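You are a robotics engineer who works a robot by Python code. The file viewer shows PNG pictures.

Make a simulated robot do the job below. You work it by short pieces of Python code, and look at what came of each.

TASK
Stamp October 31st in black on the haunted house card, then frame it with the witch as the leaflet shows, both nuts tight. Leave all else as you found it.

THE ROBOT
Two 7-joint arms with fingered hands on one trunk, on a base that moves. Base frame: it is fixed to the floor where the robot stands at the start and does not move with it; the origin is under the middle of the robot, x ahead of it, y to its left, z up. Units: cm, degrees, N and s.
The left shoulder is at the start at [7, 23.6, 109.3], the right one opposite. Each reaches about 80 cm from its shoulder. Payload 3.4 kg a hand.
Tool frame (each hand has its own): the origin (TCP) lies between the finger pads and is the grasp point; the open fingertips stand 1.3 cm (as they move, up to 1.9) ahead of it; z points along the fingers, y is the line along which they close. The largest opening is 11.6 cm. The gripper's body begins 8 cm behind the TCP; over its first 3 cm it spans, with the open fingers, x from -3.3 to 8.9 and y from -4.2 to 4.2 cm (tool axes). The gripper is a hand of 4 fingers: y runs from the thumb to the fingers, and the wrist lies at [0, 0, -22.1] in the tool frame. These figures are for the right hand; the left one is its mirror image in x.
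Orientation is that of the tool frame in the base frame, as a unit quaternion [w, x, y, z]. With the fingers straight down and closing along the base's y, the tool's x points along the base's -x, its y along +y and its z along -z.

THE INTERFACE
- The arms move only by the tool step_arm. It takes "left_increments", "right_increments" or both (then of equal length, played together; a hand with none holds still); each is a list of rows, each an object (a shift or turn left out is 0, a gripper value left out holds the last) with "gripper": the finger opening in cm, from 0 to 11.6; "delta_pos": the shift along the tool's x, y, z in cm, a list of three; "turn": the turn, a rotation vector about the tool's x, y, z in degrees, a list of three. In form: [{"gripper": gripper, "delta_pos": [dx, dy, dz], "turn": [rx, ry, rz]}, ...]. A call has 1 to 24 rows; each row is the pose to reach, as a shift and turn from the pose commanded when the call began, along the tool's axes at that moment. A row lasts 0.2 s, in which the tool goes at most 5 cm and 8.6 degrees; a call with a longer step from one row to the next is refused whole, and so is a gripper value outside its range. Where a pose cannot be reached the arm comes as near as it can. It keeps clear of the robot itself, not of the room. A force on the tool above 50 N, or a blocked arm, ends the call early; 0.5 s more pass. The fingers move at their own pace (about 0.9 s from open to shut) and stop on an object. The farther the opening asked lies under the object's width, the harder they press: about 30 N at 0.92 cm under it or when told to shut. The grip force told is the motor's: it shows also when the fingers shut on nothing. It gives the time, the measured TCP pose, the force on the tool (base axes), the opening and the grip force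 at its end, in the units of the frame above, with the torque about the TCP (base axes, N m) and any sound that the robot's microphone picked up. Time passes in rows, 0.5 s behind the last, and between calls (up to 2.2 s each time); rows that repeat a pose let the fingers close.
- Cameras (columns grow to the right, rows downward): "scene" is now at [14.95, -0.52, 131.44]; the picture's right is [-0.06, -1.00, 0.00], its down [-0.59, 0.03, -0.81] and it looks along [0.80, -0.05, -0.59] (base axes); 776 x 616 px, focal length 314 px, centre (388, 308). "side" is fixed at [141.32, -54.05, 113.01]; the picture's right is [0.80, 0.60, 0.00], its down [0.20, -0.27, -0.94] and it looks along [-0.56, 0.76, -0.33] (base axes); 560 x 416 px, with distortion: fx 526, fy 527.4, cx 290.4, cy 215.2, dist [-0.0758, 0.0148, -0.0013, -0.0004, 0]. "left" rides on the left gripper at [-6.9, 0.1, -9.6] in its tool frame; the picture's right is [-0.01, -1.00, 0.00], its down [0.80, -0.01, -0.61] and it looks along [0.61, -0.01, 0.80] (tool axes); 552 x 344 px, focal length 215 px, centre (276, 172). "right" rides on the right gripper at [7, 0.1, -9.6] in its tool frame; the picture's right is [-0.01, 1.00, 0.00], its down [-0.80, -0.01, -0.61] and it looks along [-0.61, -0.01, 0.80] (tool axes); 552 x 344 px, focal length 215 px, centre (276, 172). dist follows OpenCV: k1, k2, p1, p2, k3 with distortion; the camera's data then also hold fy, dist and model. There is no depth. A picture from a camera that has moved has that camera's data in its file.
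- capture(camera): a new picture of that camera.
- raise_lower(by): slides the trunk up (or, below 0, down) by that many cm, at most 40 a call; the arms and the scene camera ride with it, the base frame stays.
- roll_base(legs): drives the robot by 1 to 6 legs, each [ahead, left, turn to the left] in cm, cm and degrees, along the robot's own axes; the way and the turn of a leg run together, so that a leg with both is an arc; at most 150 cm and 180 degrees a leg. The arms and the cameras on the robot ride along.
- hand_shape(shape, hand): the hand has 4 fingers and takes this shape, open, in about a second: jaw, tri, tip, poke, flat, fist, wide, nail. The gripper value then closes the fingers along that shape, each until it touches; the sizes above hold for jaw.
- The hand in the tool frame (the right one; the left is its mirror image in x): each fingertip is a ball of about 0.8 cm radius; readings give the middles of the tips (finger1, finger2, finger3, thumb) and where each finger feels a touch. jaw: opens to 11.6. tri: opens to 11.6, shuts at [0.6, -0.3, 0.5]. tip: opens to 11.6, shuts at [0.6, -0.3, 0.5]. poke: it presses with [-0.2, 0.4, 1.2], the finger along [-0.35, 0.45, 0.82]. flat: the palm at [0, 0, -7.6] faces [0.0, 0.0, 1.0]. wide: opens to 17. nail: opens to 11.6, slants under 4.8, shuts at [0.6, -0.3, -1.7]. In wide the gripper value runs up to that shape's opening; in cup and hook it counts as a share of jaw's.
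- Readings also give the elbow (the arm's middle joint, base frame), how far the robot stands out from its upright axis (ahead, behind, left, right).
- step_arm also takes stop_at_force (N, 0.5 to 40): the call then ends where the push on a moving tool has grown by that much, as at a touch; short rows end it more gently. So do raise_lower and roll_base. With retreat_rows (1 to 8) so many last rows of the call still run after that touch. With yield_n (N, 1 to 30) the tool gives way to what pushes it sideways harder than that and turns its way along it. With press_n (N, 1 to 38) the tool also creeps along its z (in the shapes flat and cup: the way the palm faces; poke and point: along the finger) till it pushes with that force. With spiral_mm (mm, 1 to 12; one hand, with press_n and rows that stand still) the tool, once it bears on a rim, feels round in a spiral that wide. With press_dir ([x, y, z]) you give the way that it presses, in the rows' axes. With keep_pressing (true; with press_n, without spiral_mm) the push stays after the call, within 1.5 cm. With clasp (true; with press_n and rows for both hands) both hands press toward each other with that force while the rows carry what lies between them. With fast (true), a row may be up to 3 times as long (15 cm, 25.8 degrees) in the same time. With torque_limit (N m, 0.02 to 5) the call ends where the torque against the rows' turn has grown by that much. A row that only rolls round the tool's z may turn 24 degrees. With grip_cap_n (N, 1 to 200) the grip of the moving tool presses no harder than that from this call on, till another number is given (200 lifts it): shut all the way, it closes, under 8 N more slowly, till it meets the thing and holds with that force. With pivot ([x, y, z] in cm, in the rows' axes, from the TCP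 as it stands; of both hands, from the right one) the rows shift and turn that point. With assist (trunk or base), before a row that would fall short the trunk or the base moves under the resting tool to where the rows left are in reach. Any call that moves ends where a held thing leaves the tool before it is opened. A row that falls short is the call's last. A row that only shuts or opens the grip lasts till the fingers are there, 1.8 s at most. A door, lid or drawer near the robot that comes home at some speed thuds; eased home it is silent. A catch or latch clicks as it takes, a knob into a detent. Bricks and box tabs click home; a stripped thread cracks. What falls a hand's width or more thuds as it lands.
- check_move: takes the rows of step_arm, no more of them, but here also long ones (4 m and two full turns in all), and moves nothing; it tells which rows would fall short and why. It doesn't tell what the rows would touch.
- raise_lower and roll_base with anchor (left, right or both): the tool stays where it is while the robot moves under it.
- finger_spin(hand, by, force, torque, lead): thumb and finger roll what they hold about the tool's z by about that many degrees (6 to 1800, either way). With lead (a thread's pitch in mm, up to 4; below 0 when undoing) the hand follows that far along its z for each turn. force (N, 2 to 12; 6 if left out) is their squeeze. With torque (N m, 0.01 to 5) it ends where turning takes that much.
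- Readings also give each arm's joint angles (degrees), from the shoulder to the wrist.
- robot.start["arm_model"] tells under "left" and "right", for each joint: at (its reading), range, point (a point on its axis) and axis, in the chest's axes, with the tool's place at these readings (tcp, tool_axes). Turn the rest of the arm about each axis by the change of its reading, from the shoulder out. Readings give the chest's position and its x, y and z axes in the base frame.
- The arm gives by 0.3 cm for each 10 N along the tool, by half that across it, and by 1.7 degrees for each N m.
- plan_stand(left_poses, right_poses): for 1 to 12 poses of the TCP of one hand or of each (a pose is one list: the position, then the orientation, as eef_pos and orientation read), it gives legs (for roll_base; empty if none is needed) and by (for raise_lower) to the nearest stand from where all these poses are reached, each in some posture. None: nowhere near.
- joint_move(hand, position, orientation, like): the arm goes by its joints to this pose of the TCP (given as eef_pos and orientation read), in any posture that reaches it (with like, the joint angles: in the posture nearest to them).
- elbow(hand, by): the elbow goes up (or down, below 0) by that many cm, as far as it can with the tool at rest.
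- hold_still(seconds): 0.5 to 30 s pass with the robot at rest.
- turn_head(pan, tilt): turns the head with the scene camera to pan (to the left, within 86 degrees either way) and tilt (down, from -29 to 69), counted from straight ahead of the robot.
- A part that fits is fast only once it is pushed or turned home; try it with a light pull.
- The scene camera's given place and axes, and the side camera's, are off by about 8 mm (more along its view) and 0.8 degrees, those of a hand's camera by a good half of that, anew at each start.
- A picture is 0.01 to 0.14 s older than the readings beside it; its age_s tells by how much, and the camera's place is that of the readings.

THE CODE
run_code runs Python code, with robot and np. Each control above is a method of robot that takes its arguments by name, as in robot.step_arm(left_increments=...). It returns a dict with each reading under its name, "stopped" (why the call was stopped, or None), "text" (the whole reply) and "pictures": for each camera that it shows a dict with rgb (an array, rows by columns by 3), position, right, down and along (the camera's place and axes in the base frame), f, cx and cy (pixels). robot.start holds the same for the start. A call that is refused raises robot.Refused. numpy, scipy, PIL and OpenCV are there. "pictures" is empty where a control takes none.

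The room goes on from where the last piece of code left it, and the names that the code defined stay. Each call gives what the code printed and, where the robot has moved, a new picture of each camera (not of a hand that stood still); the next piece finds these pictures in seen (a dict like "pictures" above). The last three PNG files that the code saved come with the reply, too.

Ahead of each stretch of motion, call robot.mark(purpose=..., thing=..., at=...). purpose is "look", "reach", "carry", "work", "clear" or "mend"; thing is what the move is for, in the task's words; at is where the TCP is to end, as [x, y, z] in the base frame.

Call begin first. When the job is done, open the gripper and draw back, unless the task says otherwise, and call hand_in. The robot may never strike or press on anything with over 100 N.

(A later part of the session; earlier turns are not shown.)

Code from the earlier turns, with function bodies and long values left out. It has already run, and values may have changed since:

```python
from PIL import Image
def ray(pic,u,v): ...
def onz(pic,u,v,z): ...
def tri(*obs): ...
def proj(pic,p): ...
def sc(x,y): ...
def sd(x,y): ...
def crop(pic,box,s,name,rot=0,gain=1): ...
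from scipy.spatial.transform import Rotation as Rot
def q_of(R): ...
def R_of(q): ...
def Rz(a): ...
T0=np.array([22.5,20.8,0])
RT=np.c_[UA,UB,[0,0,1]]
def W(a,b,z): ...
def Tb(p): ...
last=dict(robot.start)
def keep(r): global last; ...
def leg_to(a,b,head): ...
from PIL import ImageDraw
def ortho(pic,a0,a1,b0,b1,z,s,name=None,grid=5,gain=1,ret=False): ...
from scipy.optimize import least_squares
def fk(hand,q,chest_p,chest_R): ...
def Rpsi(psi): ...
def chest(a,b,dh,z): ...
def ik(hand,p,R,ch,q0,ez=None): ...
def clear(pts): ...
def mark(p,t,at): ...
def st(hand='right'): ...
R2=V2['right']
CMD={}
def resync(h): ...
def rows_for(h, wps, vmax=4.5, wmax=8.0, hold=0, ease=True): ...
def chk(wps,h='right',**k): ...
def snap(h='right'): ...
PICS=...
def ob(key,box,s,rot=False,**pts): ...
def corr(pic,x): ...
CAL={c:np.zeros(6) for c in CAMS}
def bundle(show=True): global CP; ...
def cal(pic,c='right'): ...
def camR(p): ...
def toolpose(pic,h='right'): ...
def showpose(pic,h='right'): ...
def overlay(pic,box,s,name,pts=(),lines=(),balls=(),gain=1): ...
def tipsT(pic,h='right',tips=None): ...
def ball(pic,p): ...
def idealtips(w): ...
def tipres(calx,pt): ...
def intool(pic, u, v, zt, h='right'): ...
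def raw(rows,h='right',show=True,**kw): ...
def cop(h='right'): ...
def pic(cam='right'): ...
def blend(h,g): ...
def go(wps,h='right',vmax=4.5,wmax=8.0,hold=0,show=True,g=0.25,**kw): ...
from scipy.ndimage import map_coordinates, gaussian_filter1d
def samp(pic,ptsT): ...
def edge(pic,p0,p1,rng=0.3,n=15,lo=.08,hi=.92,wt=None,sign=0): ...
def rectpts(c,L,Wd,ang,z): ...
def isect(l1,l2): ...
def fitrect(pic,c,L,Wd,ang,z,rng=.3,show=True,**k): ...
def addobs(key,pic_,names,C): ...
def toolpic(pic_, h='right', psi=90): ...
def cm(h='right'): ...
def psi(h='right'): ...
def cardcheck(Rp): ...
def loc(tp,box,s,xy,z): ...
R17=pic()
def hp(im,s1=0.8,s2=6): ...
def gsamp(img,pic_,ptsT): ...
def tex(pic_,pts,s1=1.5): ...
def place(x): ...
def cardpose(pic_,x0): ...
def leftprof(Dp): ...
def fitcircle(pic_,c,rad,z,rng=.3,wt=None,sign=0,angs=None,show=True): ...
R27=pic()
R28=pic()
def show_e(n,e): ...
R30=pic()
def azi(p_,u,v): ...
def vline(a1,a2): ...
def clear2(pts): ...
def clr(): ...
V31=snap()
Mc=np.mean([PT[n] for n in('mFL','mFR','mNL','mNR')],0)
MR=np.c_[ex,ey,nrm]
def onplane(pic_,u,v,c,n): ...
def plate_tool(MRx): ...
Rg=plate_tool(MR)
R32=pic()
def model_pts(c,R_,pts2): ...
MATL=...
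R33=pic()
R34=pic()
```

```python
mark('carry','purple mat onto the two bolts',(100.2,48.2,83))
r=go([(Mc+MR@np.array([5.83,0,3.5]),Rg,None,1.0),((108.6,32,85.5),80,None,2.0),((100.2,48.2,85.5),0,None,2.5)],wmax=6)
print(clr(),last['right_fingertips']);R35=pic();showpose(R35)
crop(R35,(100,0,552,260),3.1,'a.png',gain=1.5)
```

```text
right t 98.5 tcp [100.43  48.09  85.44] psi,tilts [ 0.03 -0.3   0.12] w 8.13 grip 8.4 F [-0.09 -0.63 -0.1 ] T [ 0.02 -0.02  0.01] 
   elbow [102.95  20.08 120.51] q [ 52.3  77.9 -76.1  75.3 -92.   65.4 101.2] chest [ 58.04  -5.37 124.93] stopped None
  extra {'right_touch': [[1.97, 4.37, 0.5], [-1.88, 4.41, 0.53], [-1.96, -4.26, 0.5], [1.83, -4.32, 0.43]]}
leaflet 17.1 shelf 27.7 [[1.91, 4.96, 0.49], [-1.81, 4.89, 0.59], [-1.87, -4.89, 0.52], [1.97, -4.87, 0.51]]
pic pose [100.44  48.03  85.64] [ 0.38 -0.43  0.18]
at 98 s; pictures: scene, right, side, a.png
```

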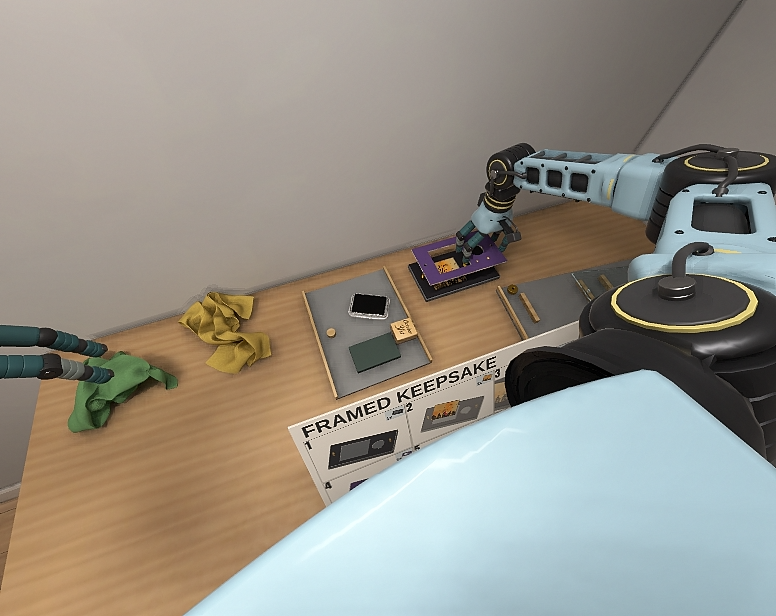

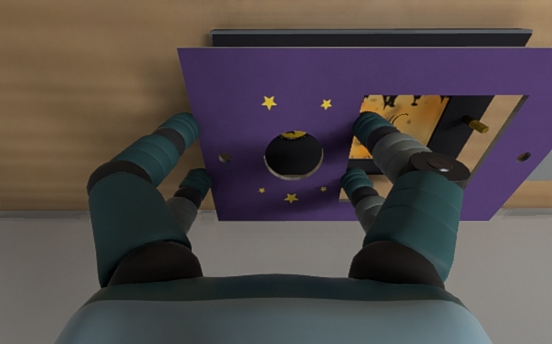

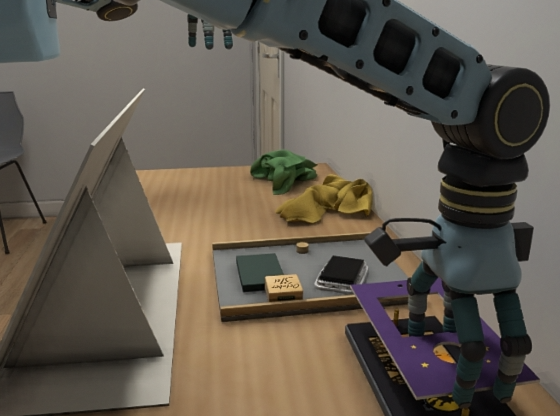

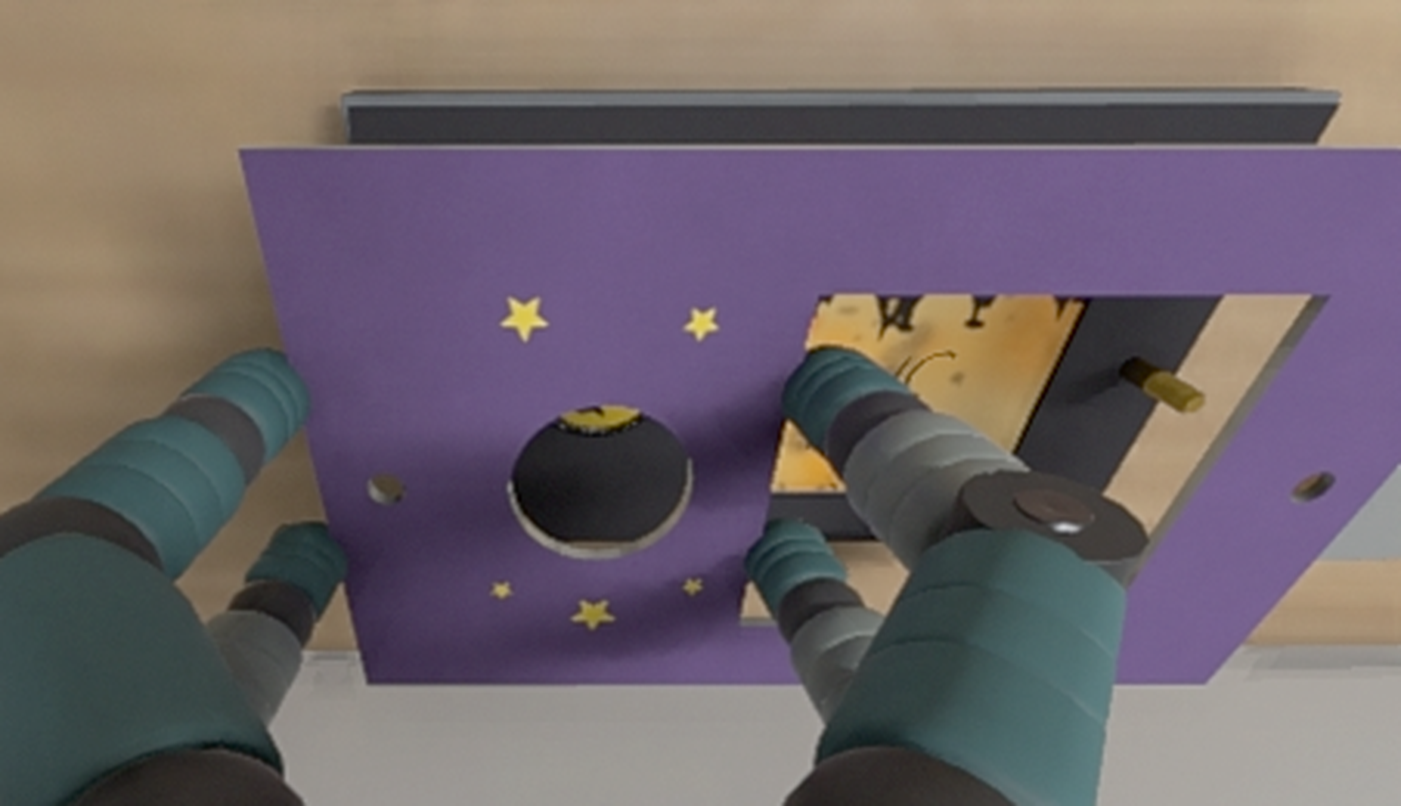

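```python
def poseR(x): return Rot.from_euler('ZYX',[x[5],x[4],x[3]],degrees=True).as_matrix()
def xf(x,pts): return np.asarray(pts,float)@poseR(x).T+x[:3]
def rect_ctl(x0,x1,y0,y1,z=0,inside=True,step=.4,sides='NRFL'):
    # control points with outward normal (from the material)
    out=[];sg=1 if inside else -1
    for s,(p,q,n) in zip('NRFL',(((x0,y0),(x1,y0),(0,-1)),((x1,y0),(x1,y1),(1,0)),((x1,y1),(x0,y1),(0,1)),((x0,y1),(x0,y0),(-1,0)))):
        if s not in sides: continue
        L=np.hypot(q[0]-p[0],q[1]-p[1])
        for t in np.arange(.3,L-.29,step)/L: out.append([p[0]+t*(q[0]-p[0]),p[1]+t*(q[1]-p[1]),z,sg*n[0],sg*n[1],0])
    return np.array(out)
def circ_ctl(cx,cy,rad,z=0,n=16):
    t=np.arange(n)*2*np.pi/n;return np.c_[cx+rad*np.cos(t),cy+rad*np.sin(t),np.full(n,z),-np.cos(t),-np.sin(t),0*t]
def imsamp(im,uv): return np.stack([map_coordinates(im[...,c],[uv[...,1]-.5,uv[...,0]-.5],order=3,mode='nearest') for c in range(im.shape[-1])],-1)
def isfinger(c):
    return (c[...,1]>c[...,0]*1.18)&(c[...,2]>c[...,0]*1.12)
def find_edges(pic_,x,ctl,feat,ok,rng):
    P3=xf(x,ctl[:,:3]);T3=np.cross([0,0,1],ctl[:,3:])@poseR(x).T;N3=ctl[:,3:]@poseR(x).T
    f=lambda p:proj(pic_,T0+p@RT.T)
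    uv=f(P3);t=f(P3+.02*T3)-uv;t/=np.linalg.norm(t,axis=1)[:,None];n=np.c_[t[:,1],-t[:,0]];n*=np.sign((n*(f(P3+.02*N3)-uv)).sum(1))[:,None]
    H,Wd=pic_['rgb'].shape[:2];ds=np.arange(-rng-3,rng+3.01,.1)
    im=pic_['rgb'].astype(float);v=np.mean([imsamp(im,uv[:,None,:]+n[:,None,:]*ds[None,:,None]+k*t[:,None,:]) for k in(-1,0,1)],0)
    g=-gaussian_filter1d(feat(v),5,axis=1,order=1);k=g[:,30:-30].argmax(1)+30;i=np.arange(len(k))
    good=(uv[:,0]>4)&(uv[:,0]<Wd-4)&(uv[:,1]>4)&(uv[:,1]<H-4)&(k>30)&(k<len(ds)-31)&ok(v[i,k-20],v[i,k+20])&~isfinger(v[i,k+20])&~isfinger(v[i,k-20])
    return ctl[good],(uv+n*ds[k][:,None])[good],n[good]
def track(pics,x0,ctl,feat,ok,free=(0,1,2,3,4,5),rngs=(6,2.5,1.5),show=True,draw=None):
    x=np.array(x0,float);free=list(free)
    for rng in rngs:
        E=[find_edges(p_,x,ctl,feat,ok,rng) for p_ in pics]
        def f(y):
            xx=x.copy();xx[free]=y;return np.concatenate([((proj(p_,T0+xf(xx,c[:,:3])@RT.T)-uv)*n).sum(1) for p_,(c,uv,n) in zip(pics,E)])
        s=least_squares(f,x[free],loss='cauchy',f_scale=max(.25,rng/6));x[free]=s.x
    if show: print('pose',x,'n',len(s.fun),'inl',int((np.abs(s.fun)<.5).sum()),'mad %.2f'%np.median(np.abs(s.fun)))
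    if draw:
        im=Image.fromarray((255*(pics[0]['rgb']/255.)**.65).astype(np.uint8));im=im.resize((im.width*3,im.height*3),Image.LANCZOS);d=ImageDraw.Draw(im)
        for q,e in zip(E[0][1],s.fun): d.ellipse([q[0]*3-2,q[1]*3-2,q[0]*3+2,q[1]*3+2],fill=(0,255,0) if abs(e)<.5 else (255,0,0))
        im.crop((0,0,im.width,min(im.height,840))).save(draw)
    return x
purp=lambda v:(v[...,0]+v[...,2])/2-v[...,1]
def purp_f(v): return 100*(0.35*v[...,0]+0.65*v[...,2]-v[...,1])/(v.mean(-1)+30)
def purp_ok(i,o): return (purp_f(i)>10)&(purp_f(o)<8)
MATC=np.vstack([rect_ctl(-10.22,10.22,-5.7,5.7),rect_ctl(-6.76,1.46,-3.68,3.68,inside=False),circ_ctl(4.9,0,1.75,n=24),circ_ctl(8.92,0,.33,n=8),circ_ctl(-8.92,0,.33,n=8)])
dark_f=lambda v:-np.log(v.mean(-1).clip(0)+15)
def dark_ok(i,o): return (i.mean(-1)<0.72*o.mean(-1))&(purp_f(i)<10)&(purp_f(o)<10)&(i.mean(-1)<70)
BASEC=rect_ctl(-10.27,10.27,-5.72,5.72)
xm=track([cal(R35)],[94.6,48,85.2,0,0,0.3],MATC,purp_f,purp_ok,draw='a.png')
xb=track([cal(R35)],[94.35,48.2,79.35,0,0,-0.1],BASEC,dark_f,dark_ok,free=(0,1,2,5),draw='b.png')
for k in (R17,R27,R28,R30,R2): track([cal(k)],[94.35,48.2,79.35,0,0,-0.1],BASEC,dark_f,dark_ok,free=(0,1,2,5))
```

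```text
pose [94.6  48.18 85.02  0.61 -0.02 -0.21] n 173 inl 131 mad 0.11
pose [94.37 48.11 79.5   0.    0.   -0.1 ] n 78 inl 75 mad 0.10
pose [94.33 48.08 79.46  0.    0.   -0.15] n 72 inl 72 mad 0.09
pose [94.31 48.3  79.44  0.    0.   -0.18] n 87 inl 87 mad 0.09
pose [94.16 48.14 79.43  0.    0.   -0.16] n 91 inl 90 mad 0.07
pose [94.23 48.19 79.39  0.    0.   -0.18] n 82 inl 82 mad 0.01
pose [94.43 48.24 79.07  0.    0.   -0.13] n 135 inl 135 mad 0.01
at 98 s; pictures: a.png, b.png
```

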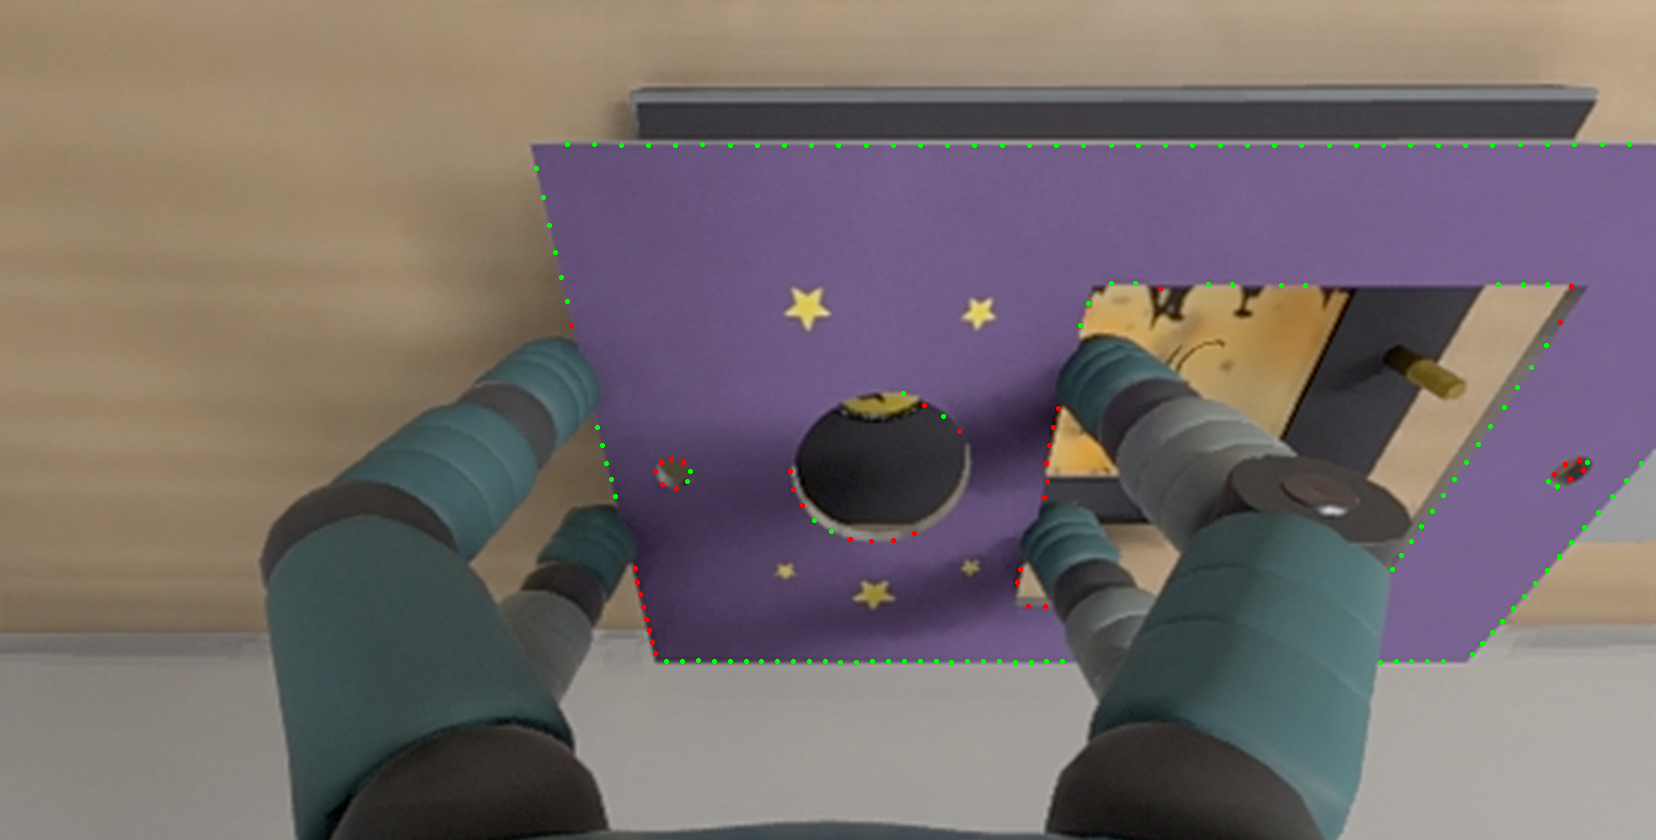

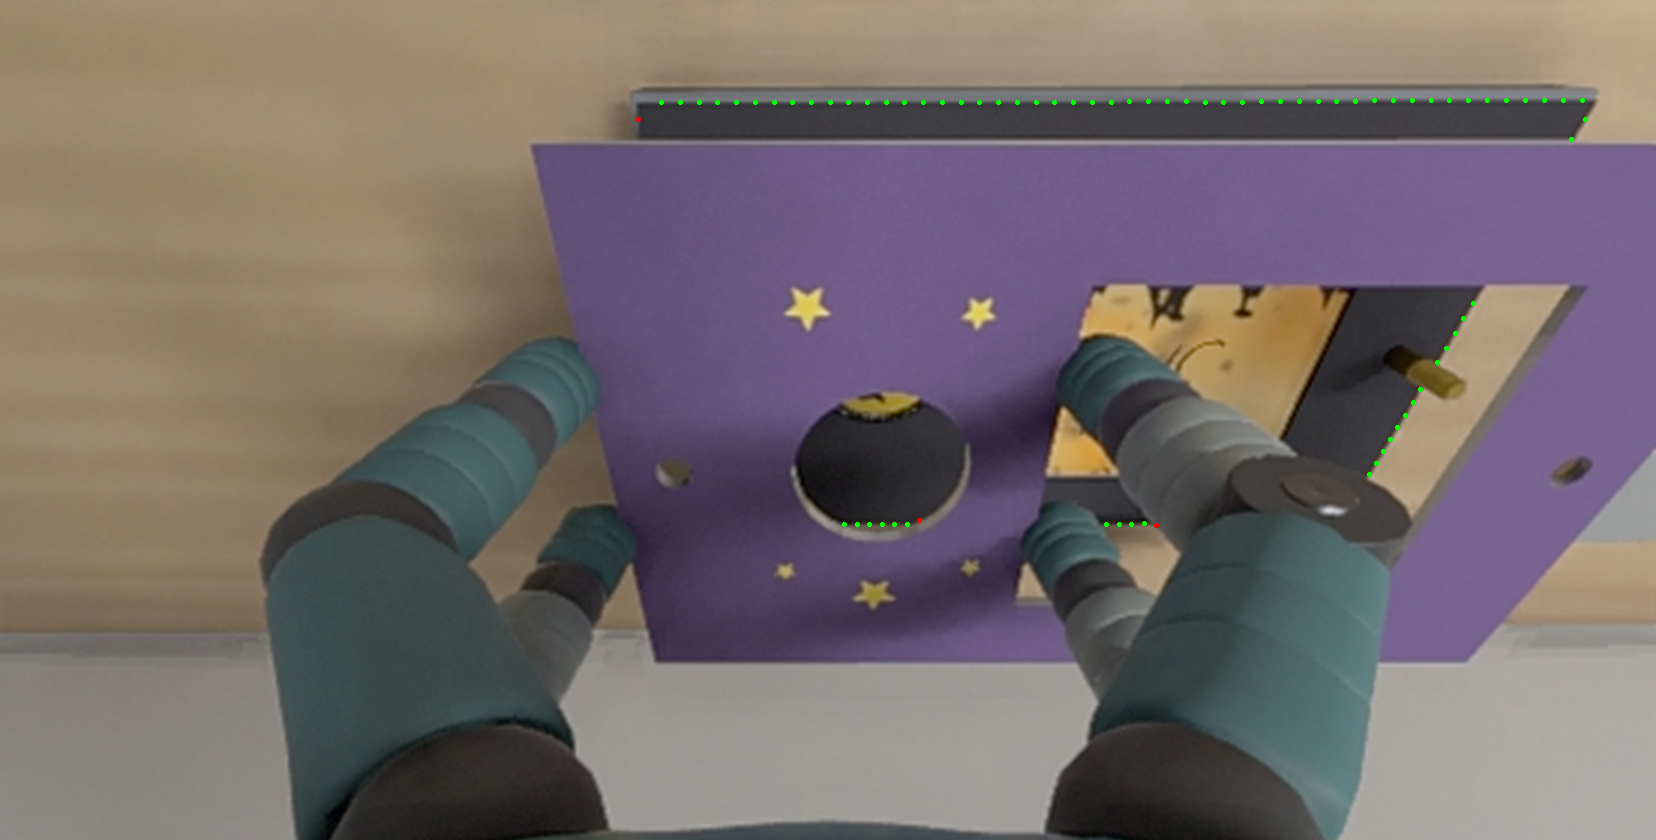

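```python
def toplate(pic_,x,u,v,z=0):
    R_=poseR(x);return (onplane(pic_,u,v,x[:3]+R_[:,2]*z,R_[:,2])-x[:3])@R_
print('holes',toplate(cal(R35),xm,673/3,473/3),toplate(cal(R35),xm,1570/3,471/3))
x17=track([cal(R17)],[94.35,48.2,79.4,0,0,-0.1],BASEC,dark_f,dark_ok,free=(0,1,2,5),show=False);x27=track([cal(R27)],[94.35,48.2,79.4,0,0,-0.1],BASEC,dark_f,dark_ok,free=(0,1,2,5),show=False)
# bolt tips: left from two pictures, in the base plate's own axes
def inbase(pic_,x):
    q=dict(pic_);M=RT@poseR(x).T@RT.T;q['position']=T0+RT@(poseR(x).T@(Tb(pic_['position'])-x[:3]))
    for k in('right','down','along'): q[k]=M@pic_[k]
    return q
uvR27=proj(cal(R27),W(104.25,49.55,79.27))[0]
print('left tip',[Tb(v) if i==0 else v for i,v in enumerate(tri((inbase(cal(R17),x17),205+703/10,170+652/10),(inbase(cal(R35),xb),100+1194/3.1,401/3.1)))])
def move_plate(xm_,target,h='right'):
    # command the tool so that the held plate goes from pose xm_ to pose target
    dR=poseR(target)@poseR(xm_).T;p=cm(h)
    return np.array(target[:3])+dR@(p-xm_[:3]), RT@dR@RT.T@CMD[h][1]
p,Rn=move_plate(xm,np.array([xb[0],xb[1],82.35,0,0,xb[5]]))
r=go([(p,Rn,None)],vmax=.9,g=0)
R36=pic();showpose(R36)
xm=track([cal(R36)],[xb[0],xb[1],82.35,0,0,xb[5]],MATC,purp_f,purp_ok)
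xb=track([cal(R36)],[xb[0],xb[1],79.45,0,0,-0.1],BASEC,dark_f,dark_ok,free=(0,1,2,5),draw='b.png')
crop(pic('side'),(335,270,560,416),6,'c.png',gain=1.6)
```

```text
holes [ 8.94  0.04 -0.  ] [-8.94 -0.03 -0.  ]
left tip [array([-9.09, -0.01,  2.03]), [0.03, 0.03]]
right t 99.5 tcp [100.16  48.29  82.94] psi,tilts [ 0.03 -0.12 -0.3 ] w 8.13 grip 8.1 F [-0.27  0.43 -0.5 ] T [-0.01 -0.02 -0.03] 
   elbow [101.84  21.04 119.38] q [ 50.3  74.4 -76.9  71.  -91.6  62.9  99.9] chest [ 58.04  -5.35 124.93] stopped None
  extra {'right_touch': [[1.94, 4.44, 0.45], [-1.91, 4.4, 0.53], [-1.78, -4.31, 0.44], [1.95, -4.29, 0.53]]}
pic pose [100.23  48.33  82.92] [ 0.34 -0.08 -0.25]
pose [94.4  48.48 82.34  0.21  0.32 -0.27] n 159 inl 124 mad 0.11
pose [94.43 48.41 78.99  0.    0.   -0.15] n 67 inl 64 mad 0.09
at 100 s; pictures: scene, right, side, b.png, c.png
```

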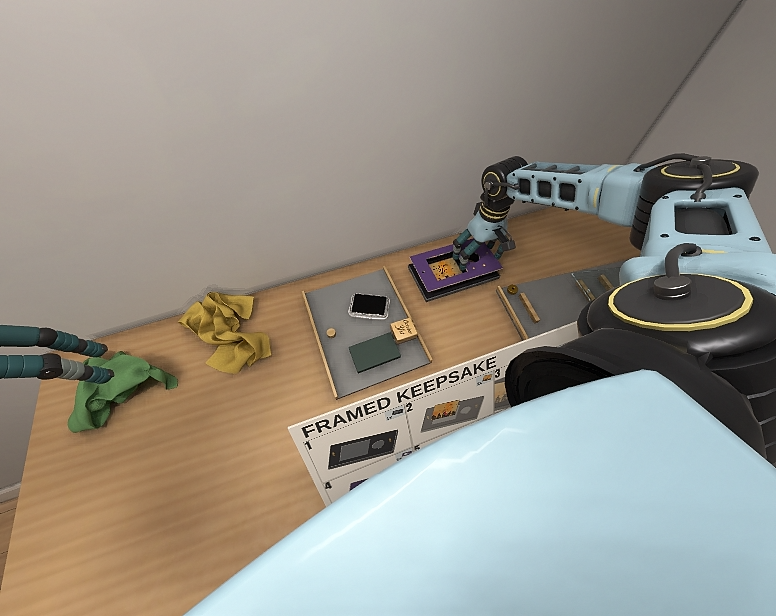

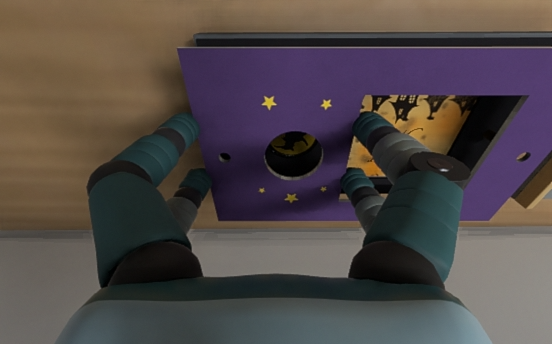

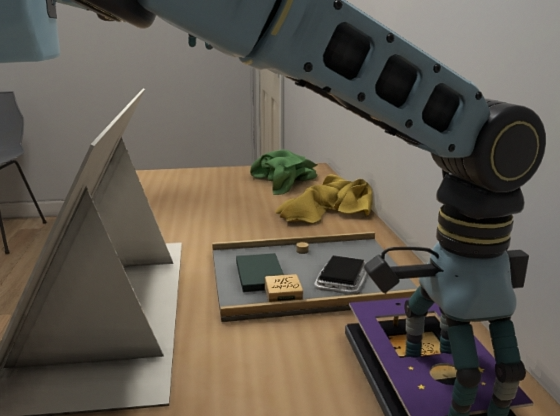

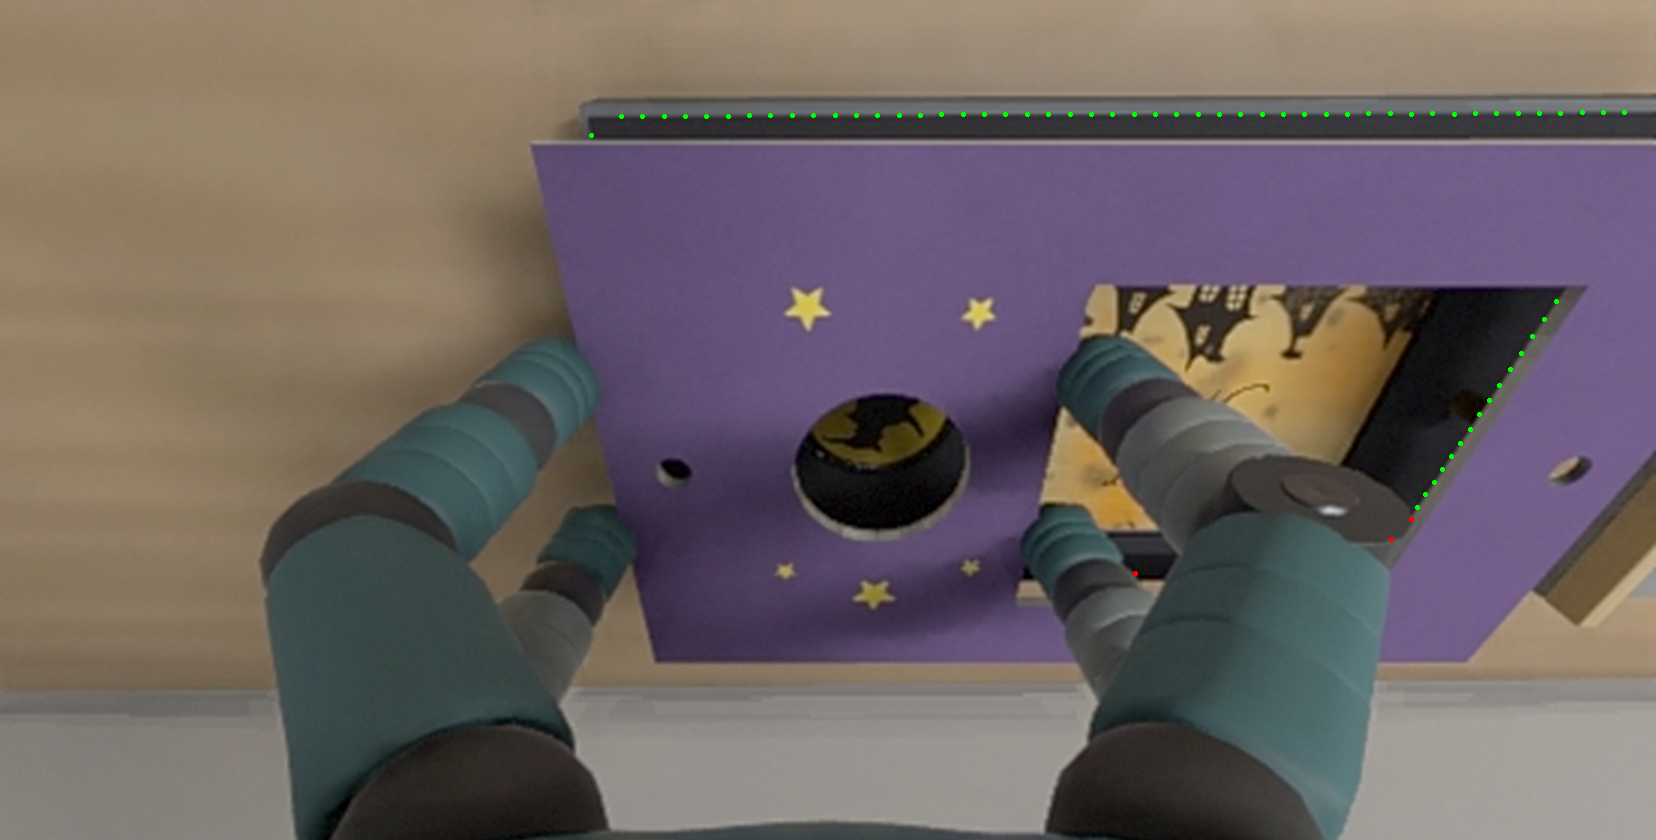

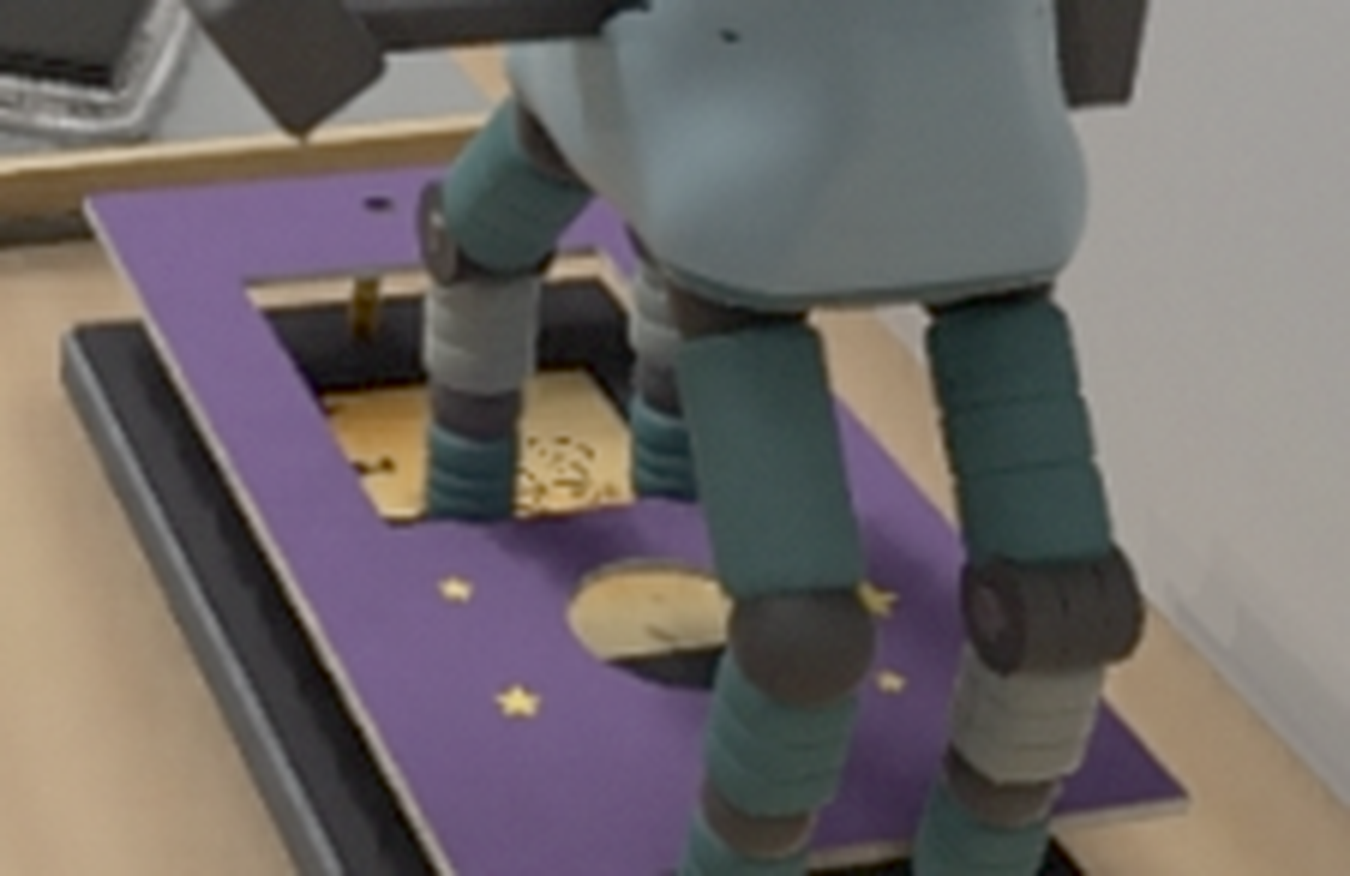

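```python
BASEC=rect_ctl(-10.22,10.22,-5.7,5.7)
zs=[track([cal(k)],[94.35,48.2,79.45,0,0,-0.1],BASEC,dark_f,dark_ok,free=(0,1,2,5))[2] for k in (R17,R27,R28,R30,R35)]
ZB=float(np.mean(zs));print(ZB)
BASE_NR=np.vstack([rect_ctl(-10.22,10.22,-5.7,5.7,sides='N'),np.array([[10.22,y,0,1,0,0] for y in np.arange(-5.55,-5.0,.07)])])
xb=track([cal(R36)],[94.4,48.35,ZB,0,0,-0.1],BASE_NR,dark_f,dark_ok,free=(0,1,5));print('mat-base',xm-xb)
D36=corr(pic('side'),CAL['side'])
xbs=track([corr(V31['side'],CAL['side'])],[94.35,48.2,79.35,0,0,-0.1],BASEC,dark_f,dark_ok,free=(0,1,2,5))
# left bolt's line and the left hole in the side picture
tipuv=(335+491/8,300+70/8);footuv=(335+485/8,300+208/8);holeuv=(335+377/6,270+204/6)
t=np.array(tipuv)-np.array(footuv);t/=np.linalg.norm(t);d=np.array(holeuv)-np.array(footuv);print('side offset px',t[0]*d[1]-t[1]*d[0],'above tip px',(np.array(holeuv)-tipuv)@t)
print(proj(D36,[W(85.42,48.2,z) for z in (79.35,81.5,82.35)]))
```

```text
pose [94.33 48.08 79.5   0.    0.   -0.16] n 71 inl 70 mad 0.09
pose [94.33 48.28 79.5   0.    0.   -0.19] n 87 inl 85 mad 0.01
pose [94.21 48.12 79.47  0.    0.   -0.16] n 91 inl 90 mad 0.09
pose [94.27 48.16 79.43  0.    0.   -0.17] n 82 inl 82 mad 0.02
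pose [94.37 48.08 79.56  0.    0.   -0.1 ] n 78 inl 75 mad 0.10
79.49218802544208
pose [94.32 48.35 79.49  0.    0.   -0.14] n 51 inl 51 mad 0.09
mat-base [ 0.08  0.14  2.85  0.21  0.32 -0.13]
pose [94.59 48.03 79.56  0.    0.   -0.11] n 111 inl 111 mad 0.00
side offset px 1.2506300822886518 above tip px 4.808862704256146
[[395.47 326.02]
 [396.85 310.42]
 [397.4  304.14]]
at 100 s; pictures: none, as the robot has not moved
```

```python
c=cm();Rn=Rz(0.1)@CMD['right'][1]
r=go([((c[0]-.08,c[1]-.12,c[2]-.35),Rn,None),((c[0]-.08,c[1]-.12,c[2]-1.3),Rn,None)],vmax=.2,g=0,stop_at_force=2.0)
R37=pic();showpose(R37)
xm=track([cal(R37)],[94.35,48.3,Tb(toolpose(R37)[0])[2]-.58,0,0,-.1],MATC,purp_f,purp_ok)
xb=track([cal(R37)],[94.35,48.3,ZB,0,0,-0.1],BASE_NR,dark_f,dark_ok,free=(0,1,5));print('mat-base',xm-xb)
crop(R37,(180,120,552,200),4,'a.png',gain=1.6)
crop(pic('side'),(335,270,560,416),6,'c.png',gain=1.6)
```

```text
right t 101.0 tcp [99.99 47.97 82.46] psi,tilts [ 0.03 -0.16 -0.2 ] w 8.13 grip 8.0 F [ 0.35 -0.08  0.5 ] T [0.03 0.01 0.01] 
   elbow [101.97  20.81 118.84] q [ 49.7  74.2 -77.   71.3 -91.8  62.2 100.4] chest [ 58.03  -5.38 124.93] stopped stopped in row 5 (right hand): the force on the tool changed by as much as was asked; the commanded pose now lies on the row's line, as far along as the tool got
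  extra {'right_touch': [[1.83, 4.4, 0.56], [-2.0, 4.36, 0.48], [-1.9, -4.33, 0.56], [1.98, -4.31, 0.46]], 'stopped in row 5 (right hand)': "the force on the tool changed by as much as was asked; the commanded pose now lies on the row's line, as far along as the tool got"}
pic pose [99.96 48.01 82.43] [ 0.38 -0.17 -0.23]
pose [94.13 48.16 81.87  0.43  0.18 -0.24] n 158 inl 119 mad 0.10
numpy/_core/fromnumeric.py:3860: RuntimeWarning: Mean of empty slice.
  return _methods._mean(a, axis=axis, dtype=dtype,
numpy/_core/_methods.py:144: RuntimeWarning: invalid value encountered in scalar divide
  ret = ret.dtype.type(ret / rcount)
pose [-21.38  48.35  79.49   0.     0.    -0.06] n 0 inl 0 mad nan
mat-base [115.51  -0.19   2.38   0.43   0.18  -0.17]
at 101 s; pictures: scene, right, side, a.png, c.png
```

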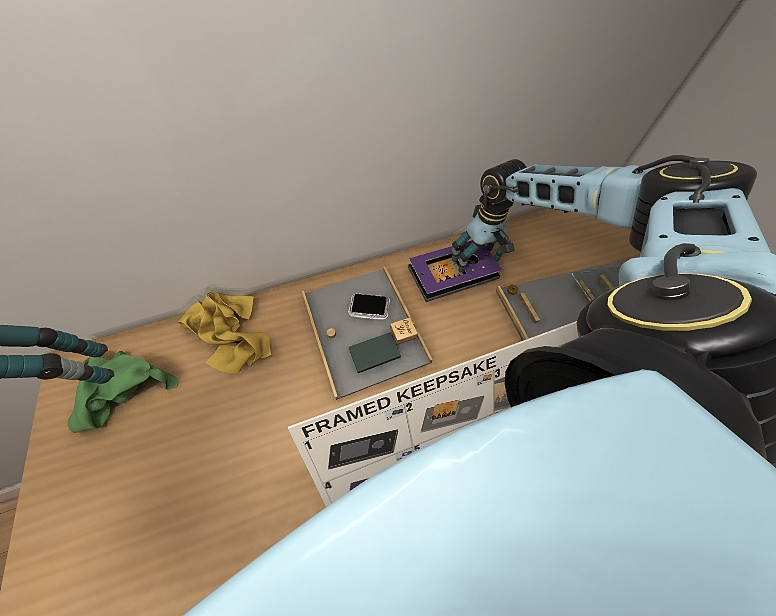

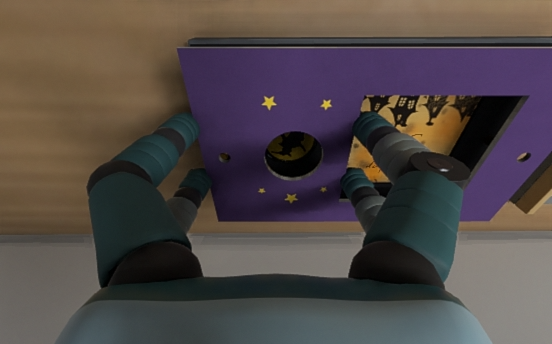

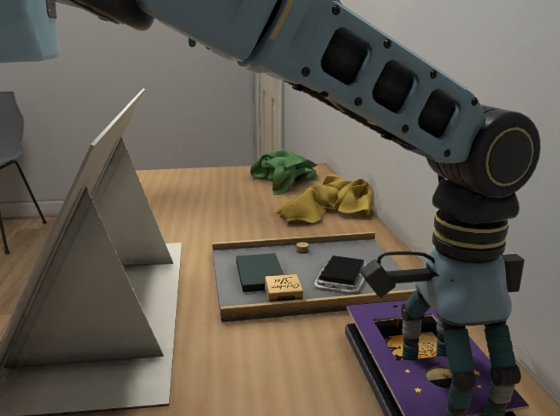

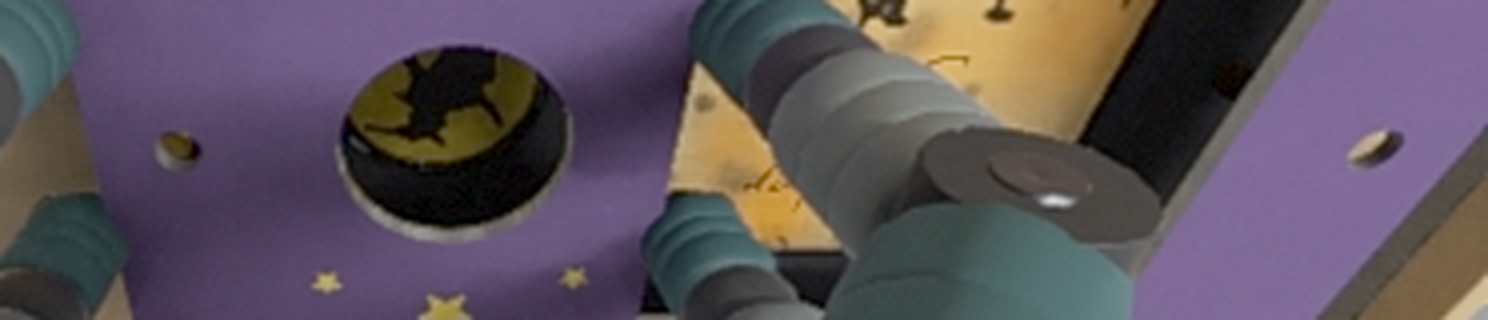

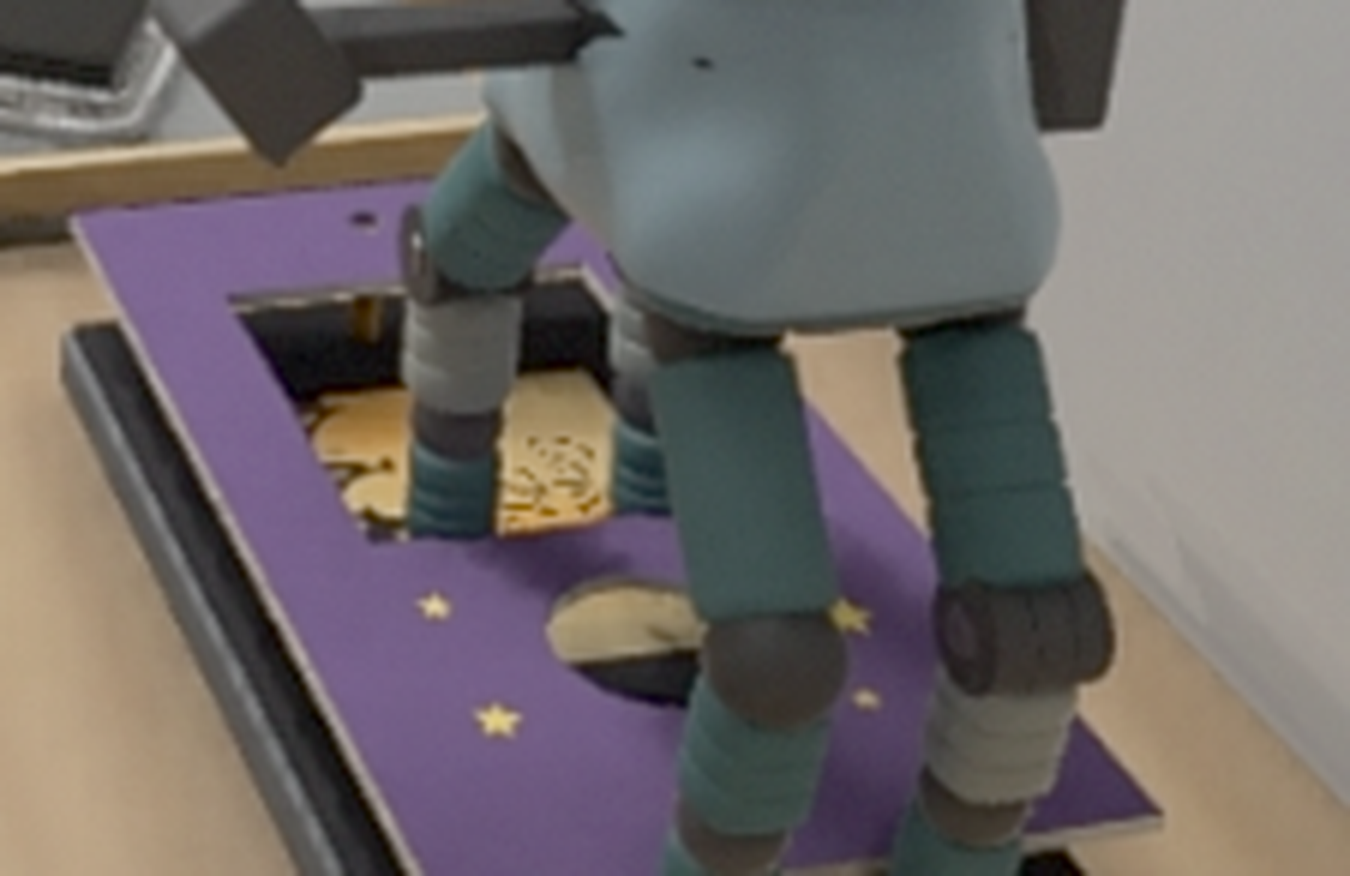

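```python
o1=ortho(cal(R36),102.5,106,41,44,ZB,200,grid=.5,gain=1.8);o2=ortho(cal(R37),102.5,106,41,44,ZB,200,grid=.5,gain=1.8)
im=Image.new('RGB',(1410,600));im.paste(o1,(0,0));im.paste(o2,(710,0));im.save('a.png')
crop(R37,(210,145,240,170),30,'b.png',gain=1.8)
```

```text
at 101 s; pictures: a.png, b.png
```

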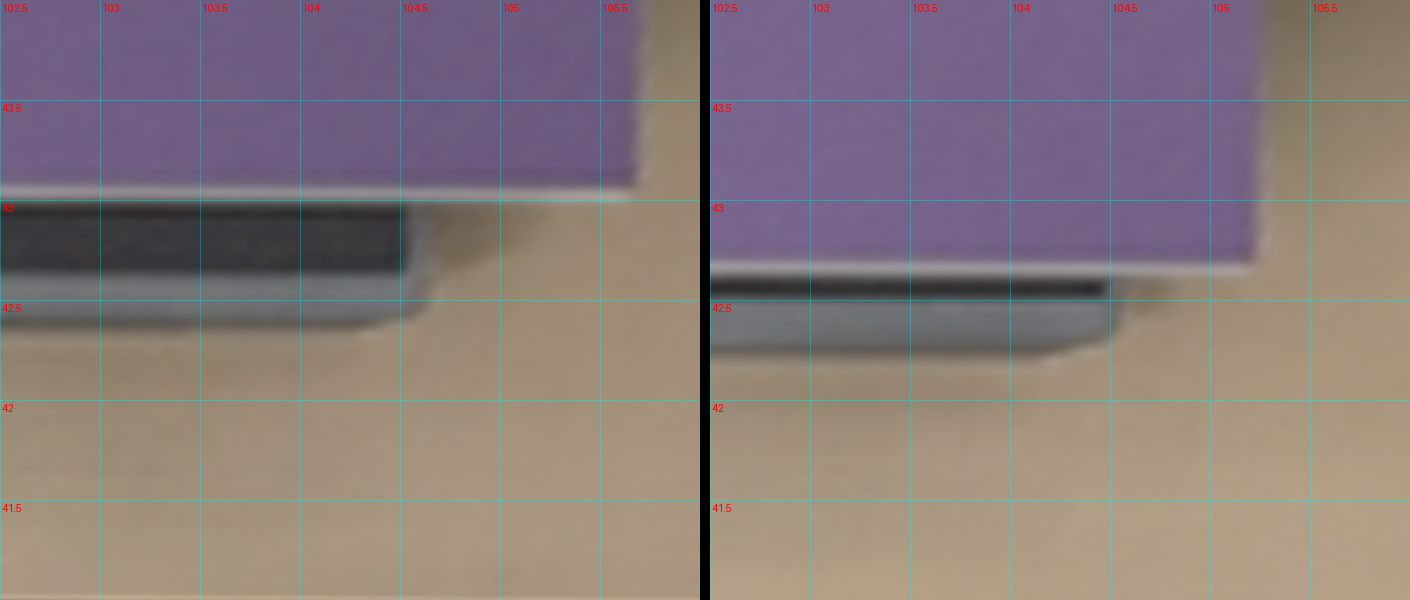

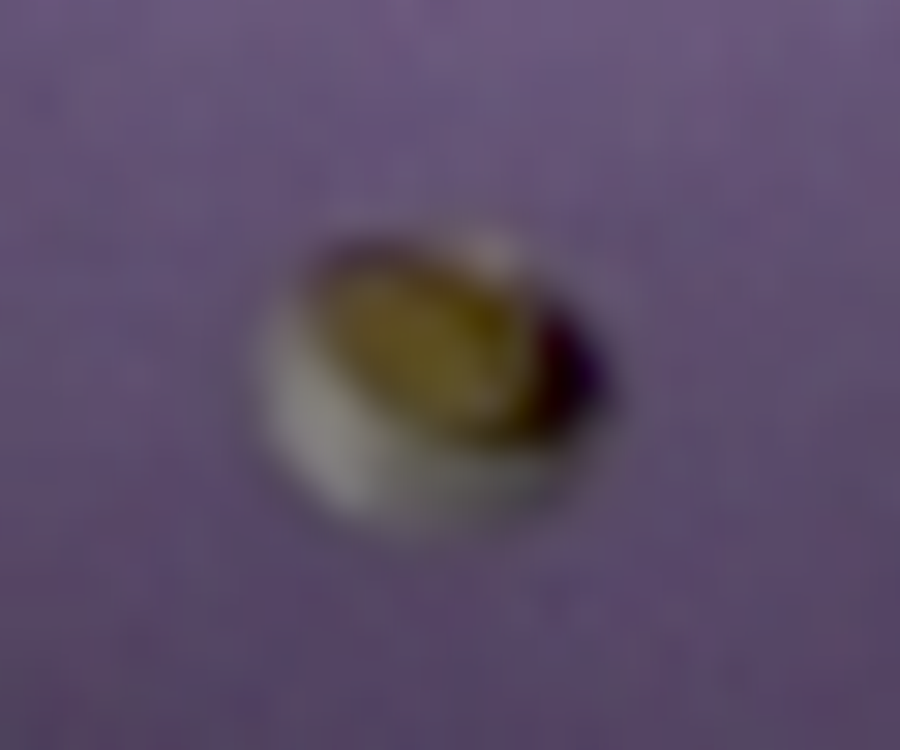

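```python
BASE_N=rect_ctl(-10.22,10.22,-5.7,5.7,sides='N')
def base_from_corner(p_,b0=48.22,dy=0.06):
    xb=track([p_],[94.3,b0,ZB,0,0,-0.1],BASE_N,dark_f,dark_ok,free=(1,5),rngs=(3,1.5),show=False)
    ds=np.arange(9.8,10.7,.01);v=samp(p_,xf(xb,np.c_[ds,np.full(len(ds),-5.7+dy),0*ds])).mean(1)
    lo=v[:15].mean();k=np.argmax(v>lo+14);xb[0]+=ds[k]-10.22;return xb
def matcheck(Rp):
    p_=cal(Rp);zt=Tb(toolpose(Rp)[0])
    xm=track([p_],[zt[0]-5.83,zt[1]+.15,zt[2]-.58,0.3,0.2,-.2],MATC,purp_f,purp_ok,show=False);xb=base_from_corner(p_)
    print('mat',xm,'base',xb,'\n  right hole',(xf(xm,[8.92,0,0])-xf(xb,[8.92,0,0])),'left hole',(xf(xm,[-8.92,0,0])-xf(xb,[-8.92,0,0])));return xm,xb
matcheck(R36);matcheck(R37)
def dtool(da,db,dz,h='right'): return [float(v) for v in CMD[h][1].T@RT@np.array([da,db,dz])]
r=raw([dict(delta_pos=dtool(.14,.10,.06))]*2)
R38=pic();xm,xb=matcheck(R38);crop(R38,(210,145,240,170),20,'b.png',gain=1.8)
```

```text
mat [94.4  48.48 82.34  0.23  0.32 -0.27] base [94.32 48.35 79.49  0.    0.   -0.15] 
  right hole [0.08 0.12 2.79] left hole [0.08 0.16 2.89]
mat [94.13 48.16 81.87  0.43  0.19 -0.23] base [94.27 48.23 79.49  0.    0.   -0.06] 
  right hole [-0.14 -0.09  2.35] left hole [-0.14 -0.04  2.41]
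right t 101.6 tcp [100.    48.16  82.38] psi,tilts [ 0.03 -0.16 -0.2 ] w 8.13 grip 8.6 F [-0.62  0.38  0.3 ] T [ 0.01 -0.    0.01] 
   elbow [101.86  21.16 118.92] q [ 49.8  74.  -76.9  70.8 -91.8  62.3 100.2] chest [ 58.04  -5.37 124.93] stopped None
  extra {'right_touch': [[1.98, 4.39, 0.51], [-1.96, 4.34, 0.45], [-1.83, -4.35, 0.49], [1.93, -4.36, 0.48]]}
mat [94.21 48.29 82.03  0.21  0.17 -0.38] base [94.35 48.29 79.49  0.    0.   -0.21] 
  right hole [-0.14 -0.03  2.51] left hole [-0.14  0.02  2.56]
at 102 s; pictures: scene, side, b.png
```

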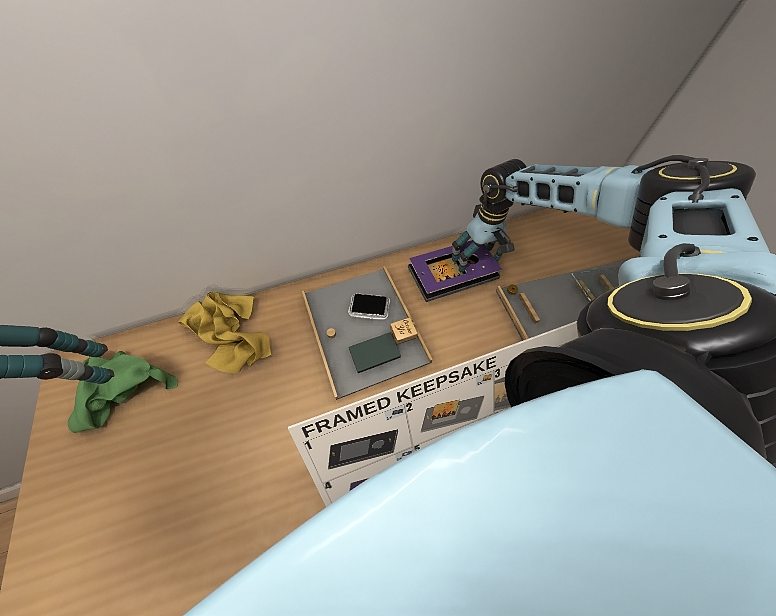

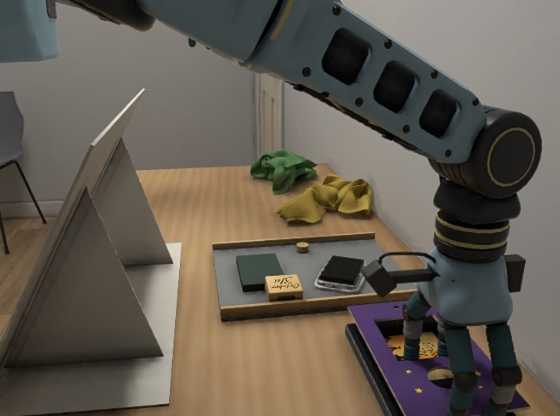

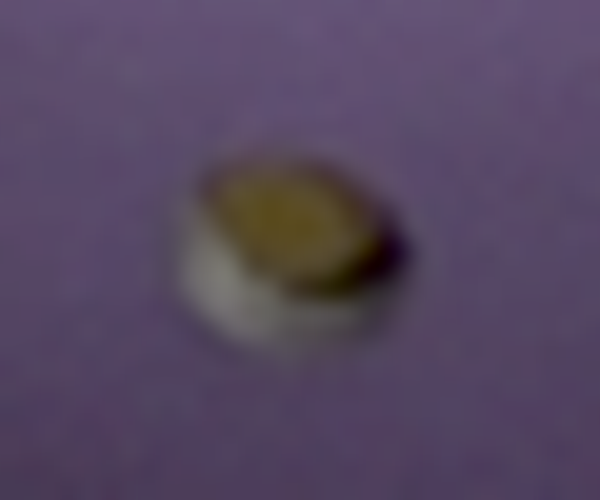

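```python
r=raw([dict(delta_pos=dtool(.10,0,0))]+[dict(delta_pos=dtool(.10,0,-z)) for z in (.15,.3,.45,.6,.75,.9)],stop_at_force=3.5)
R39=pic();xm,xb=matcheck(R39);crop(R39,(180,120,552,200),4,'a.png',gain=1.6)
crop(pic('side'),(335,270,560,416),6,'c.png',gain=1.6)
```

```text
right t 103.6 tcp [100.16  47.98  81.61] psi,tilts [ 0.18 -0.16 -0.2 ] w 8.13 grip 8.2 F [0.69 1.6  0.4 ] T [ 0.02 -0.02  0.02] 
   elbow [101.8   21.27 118.63] q [ 49.   73.2 -77.1  69.6 -91.6  61.2  99.6] chest [ 58.04  -5.35 124.93] stopped None
  extra {'right_touch': [[1.88, 4.34, 0.51], [-1.99, 4.42, 0.56], [-1.91, -4.29, 0.52], [1.93, -4.32, 0.54]]}
mat [94.24 48.15 81.04 -0.23 -0.03 -0.12] base [94.6  48.22 79.49  0.    0.   -0.1 ] 
  right hole [-0.36 -0.08  1.55] left hole [-0.36 -0.07  1.54]
at 104 s; pictures: scene, right, side, a.png, c.png
```

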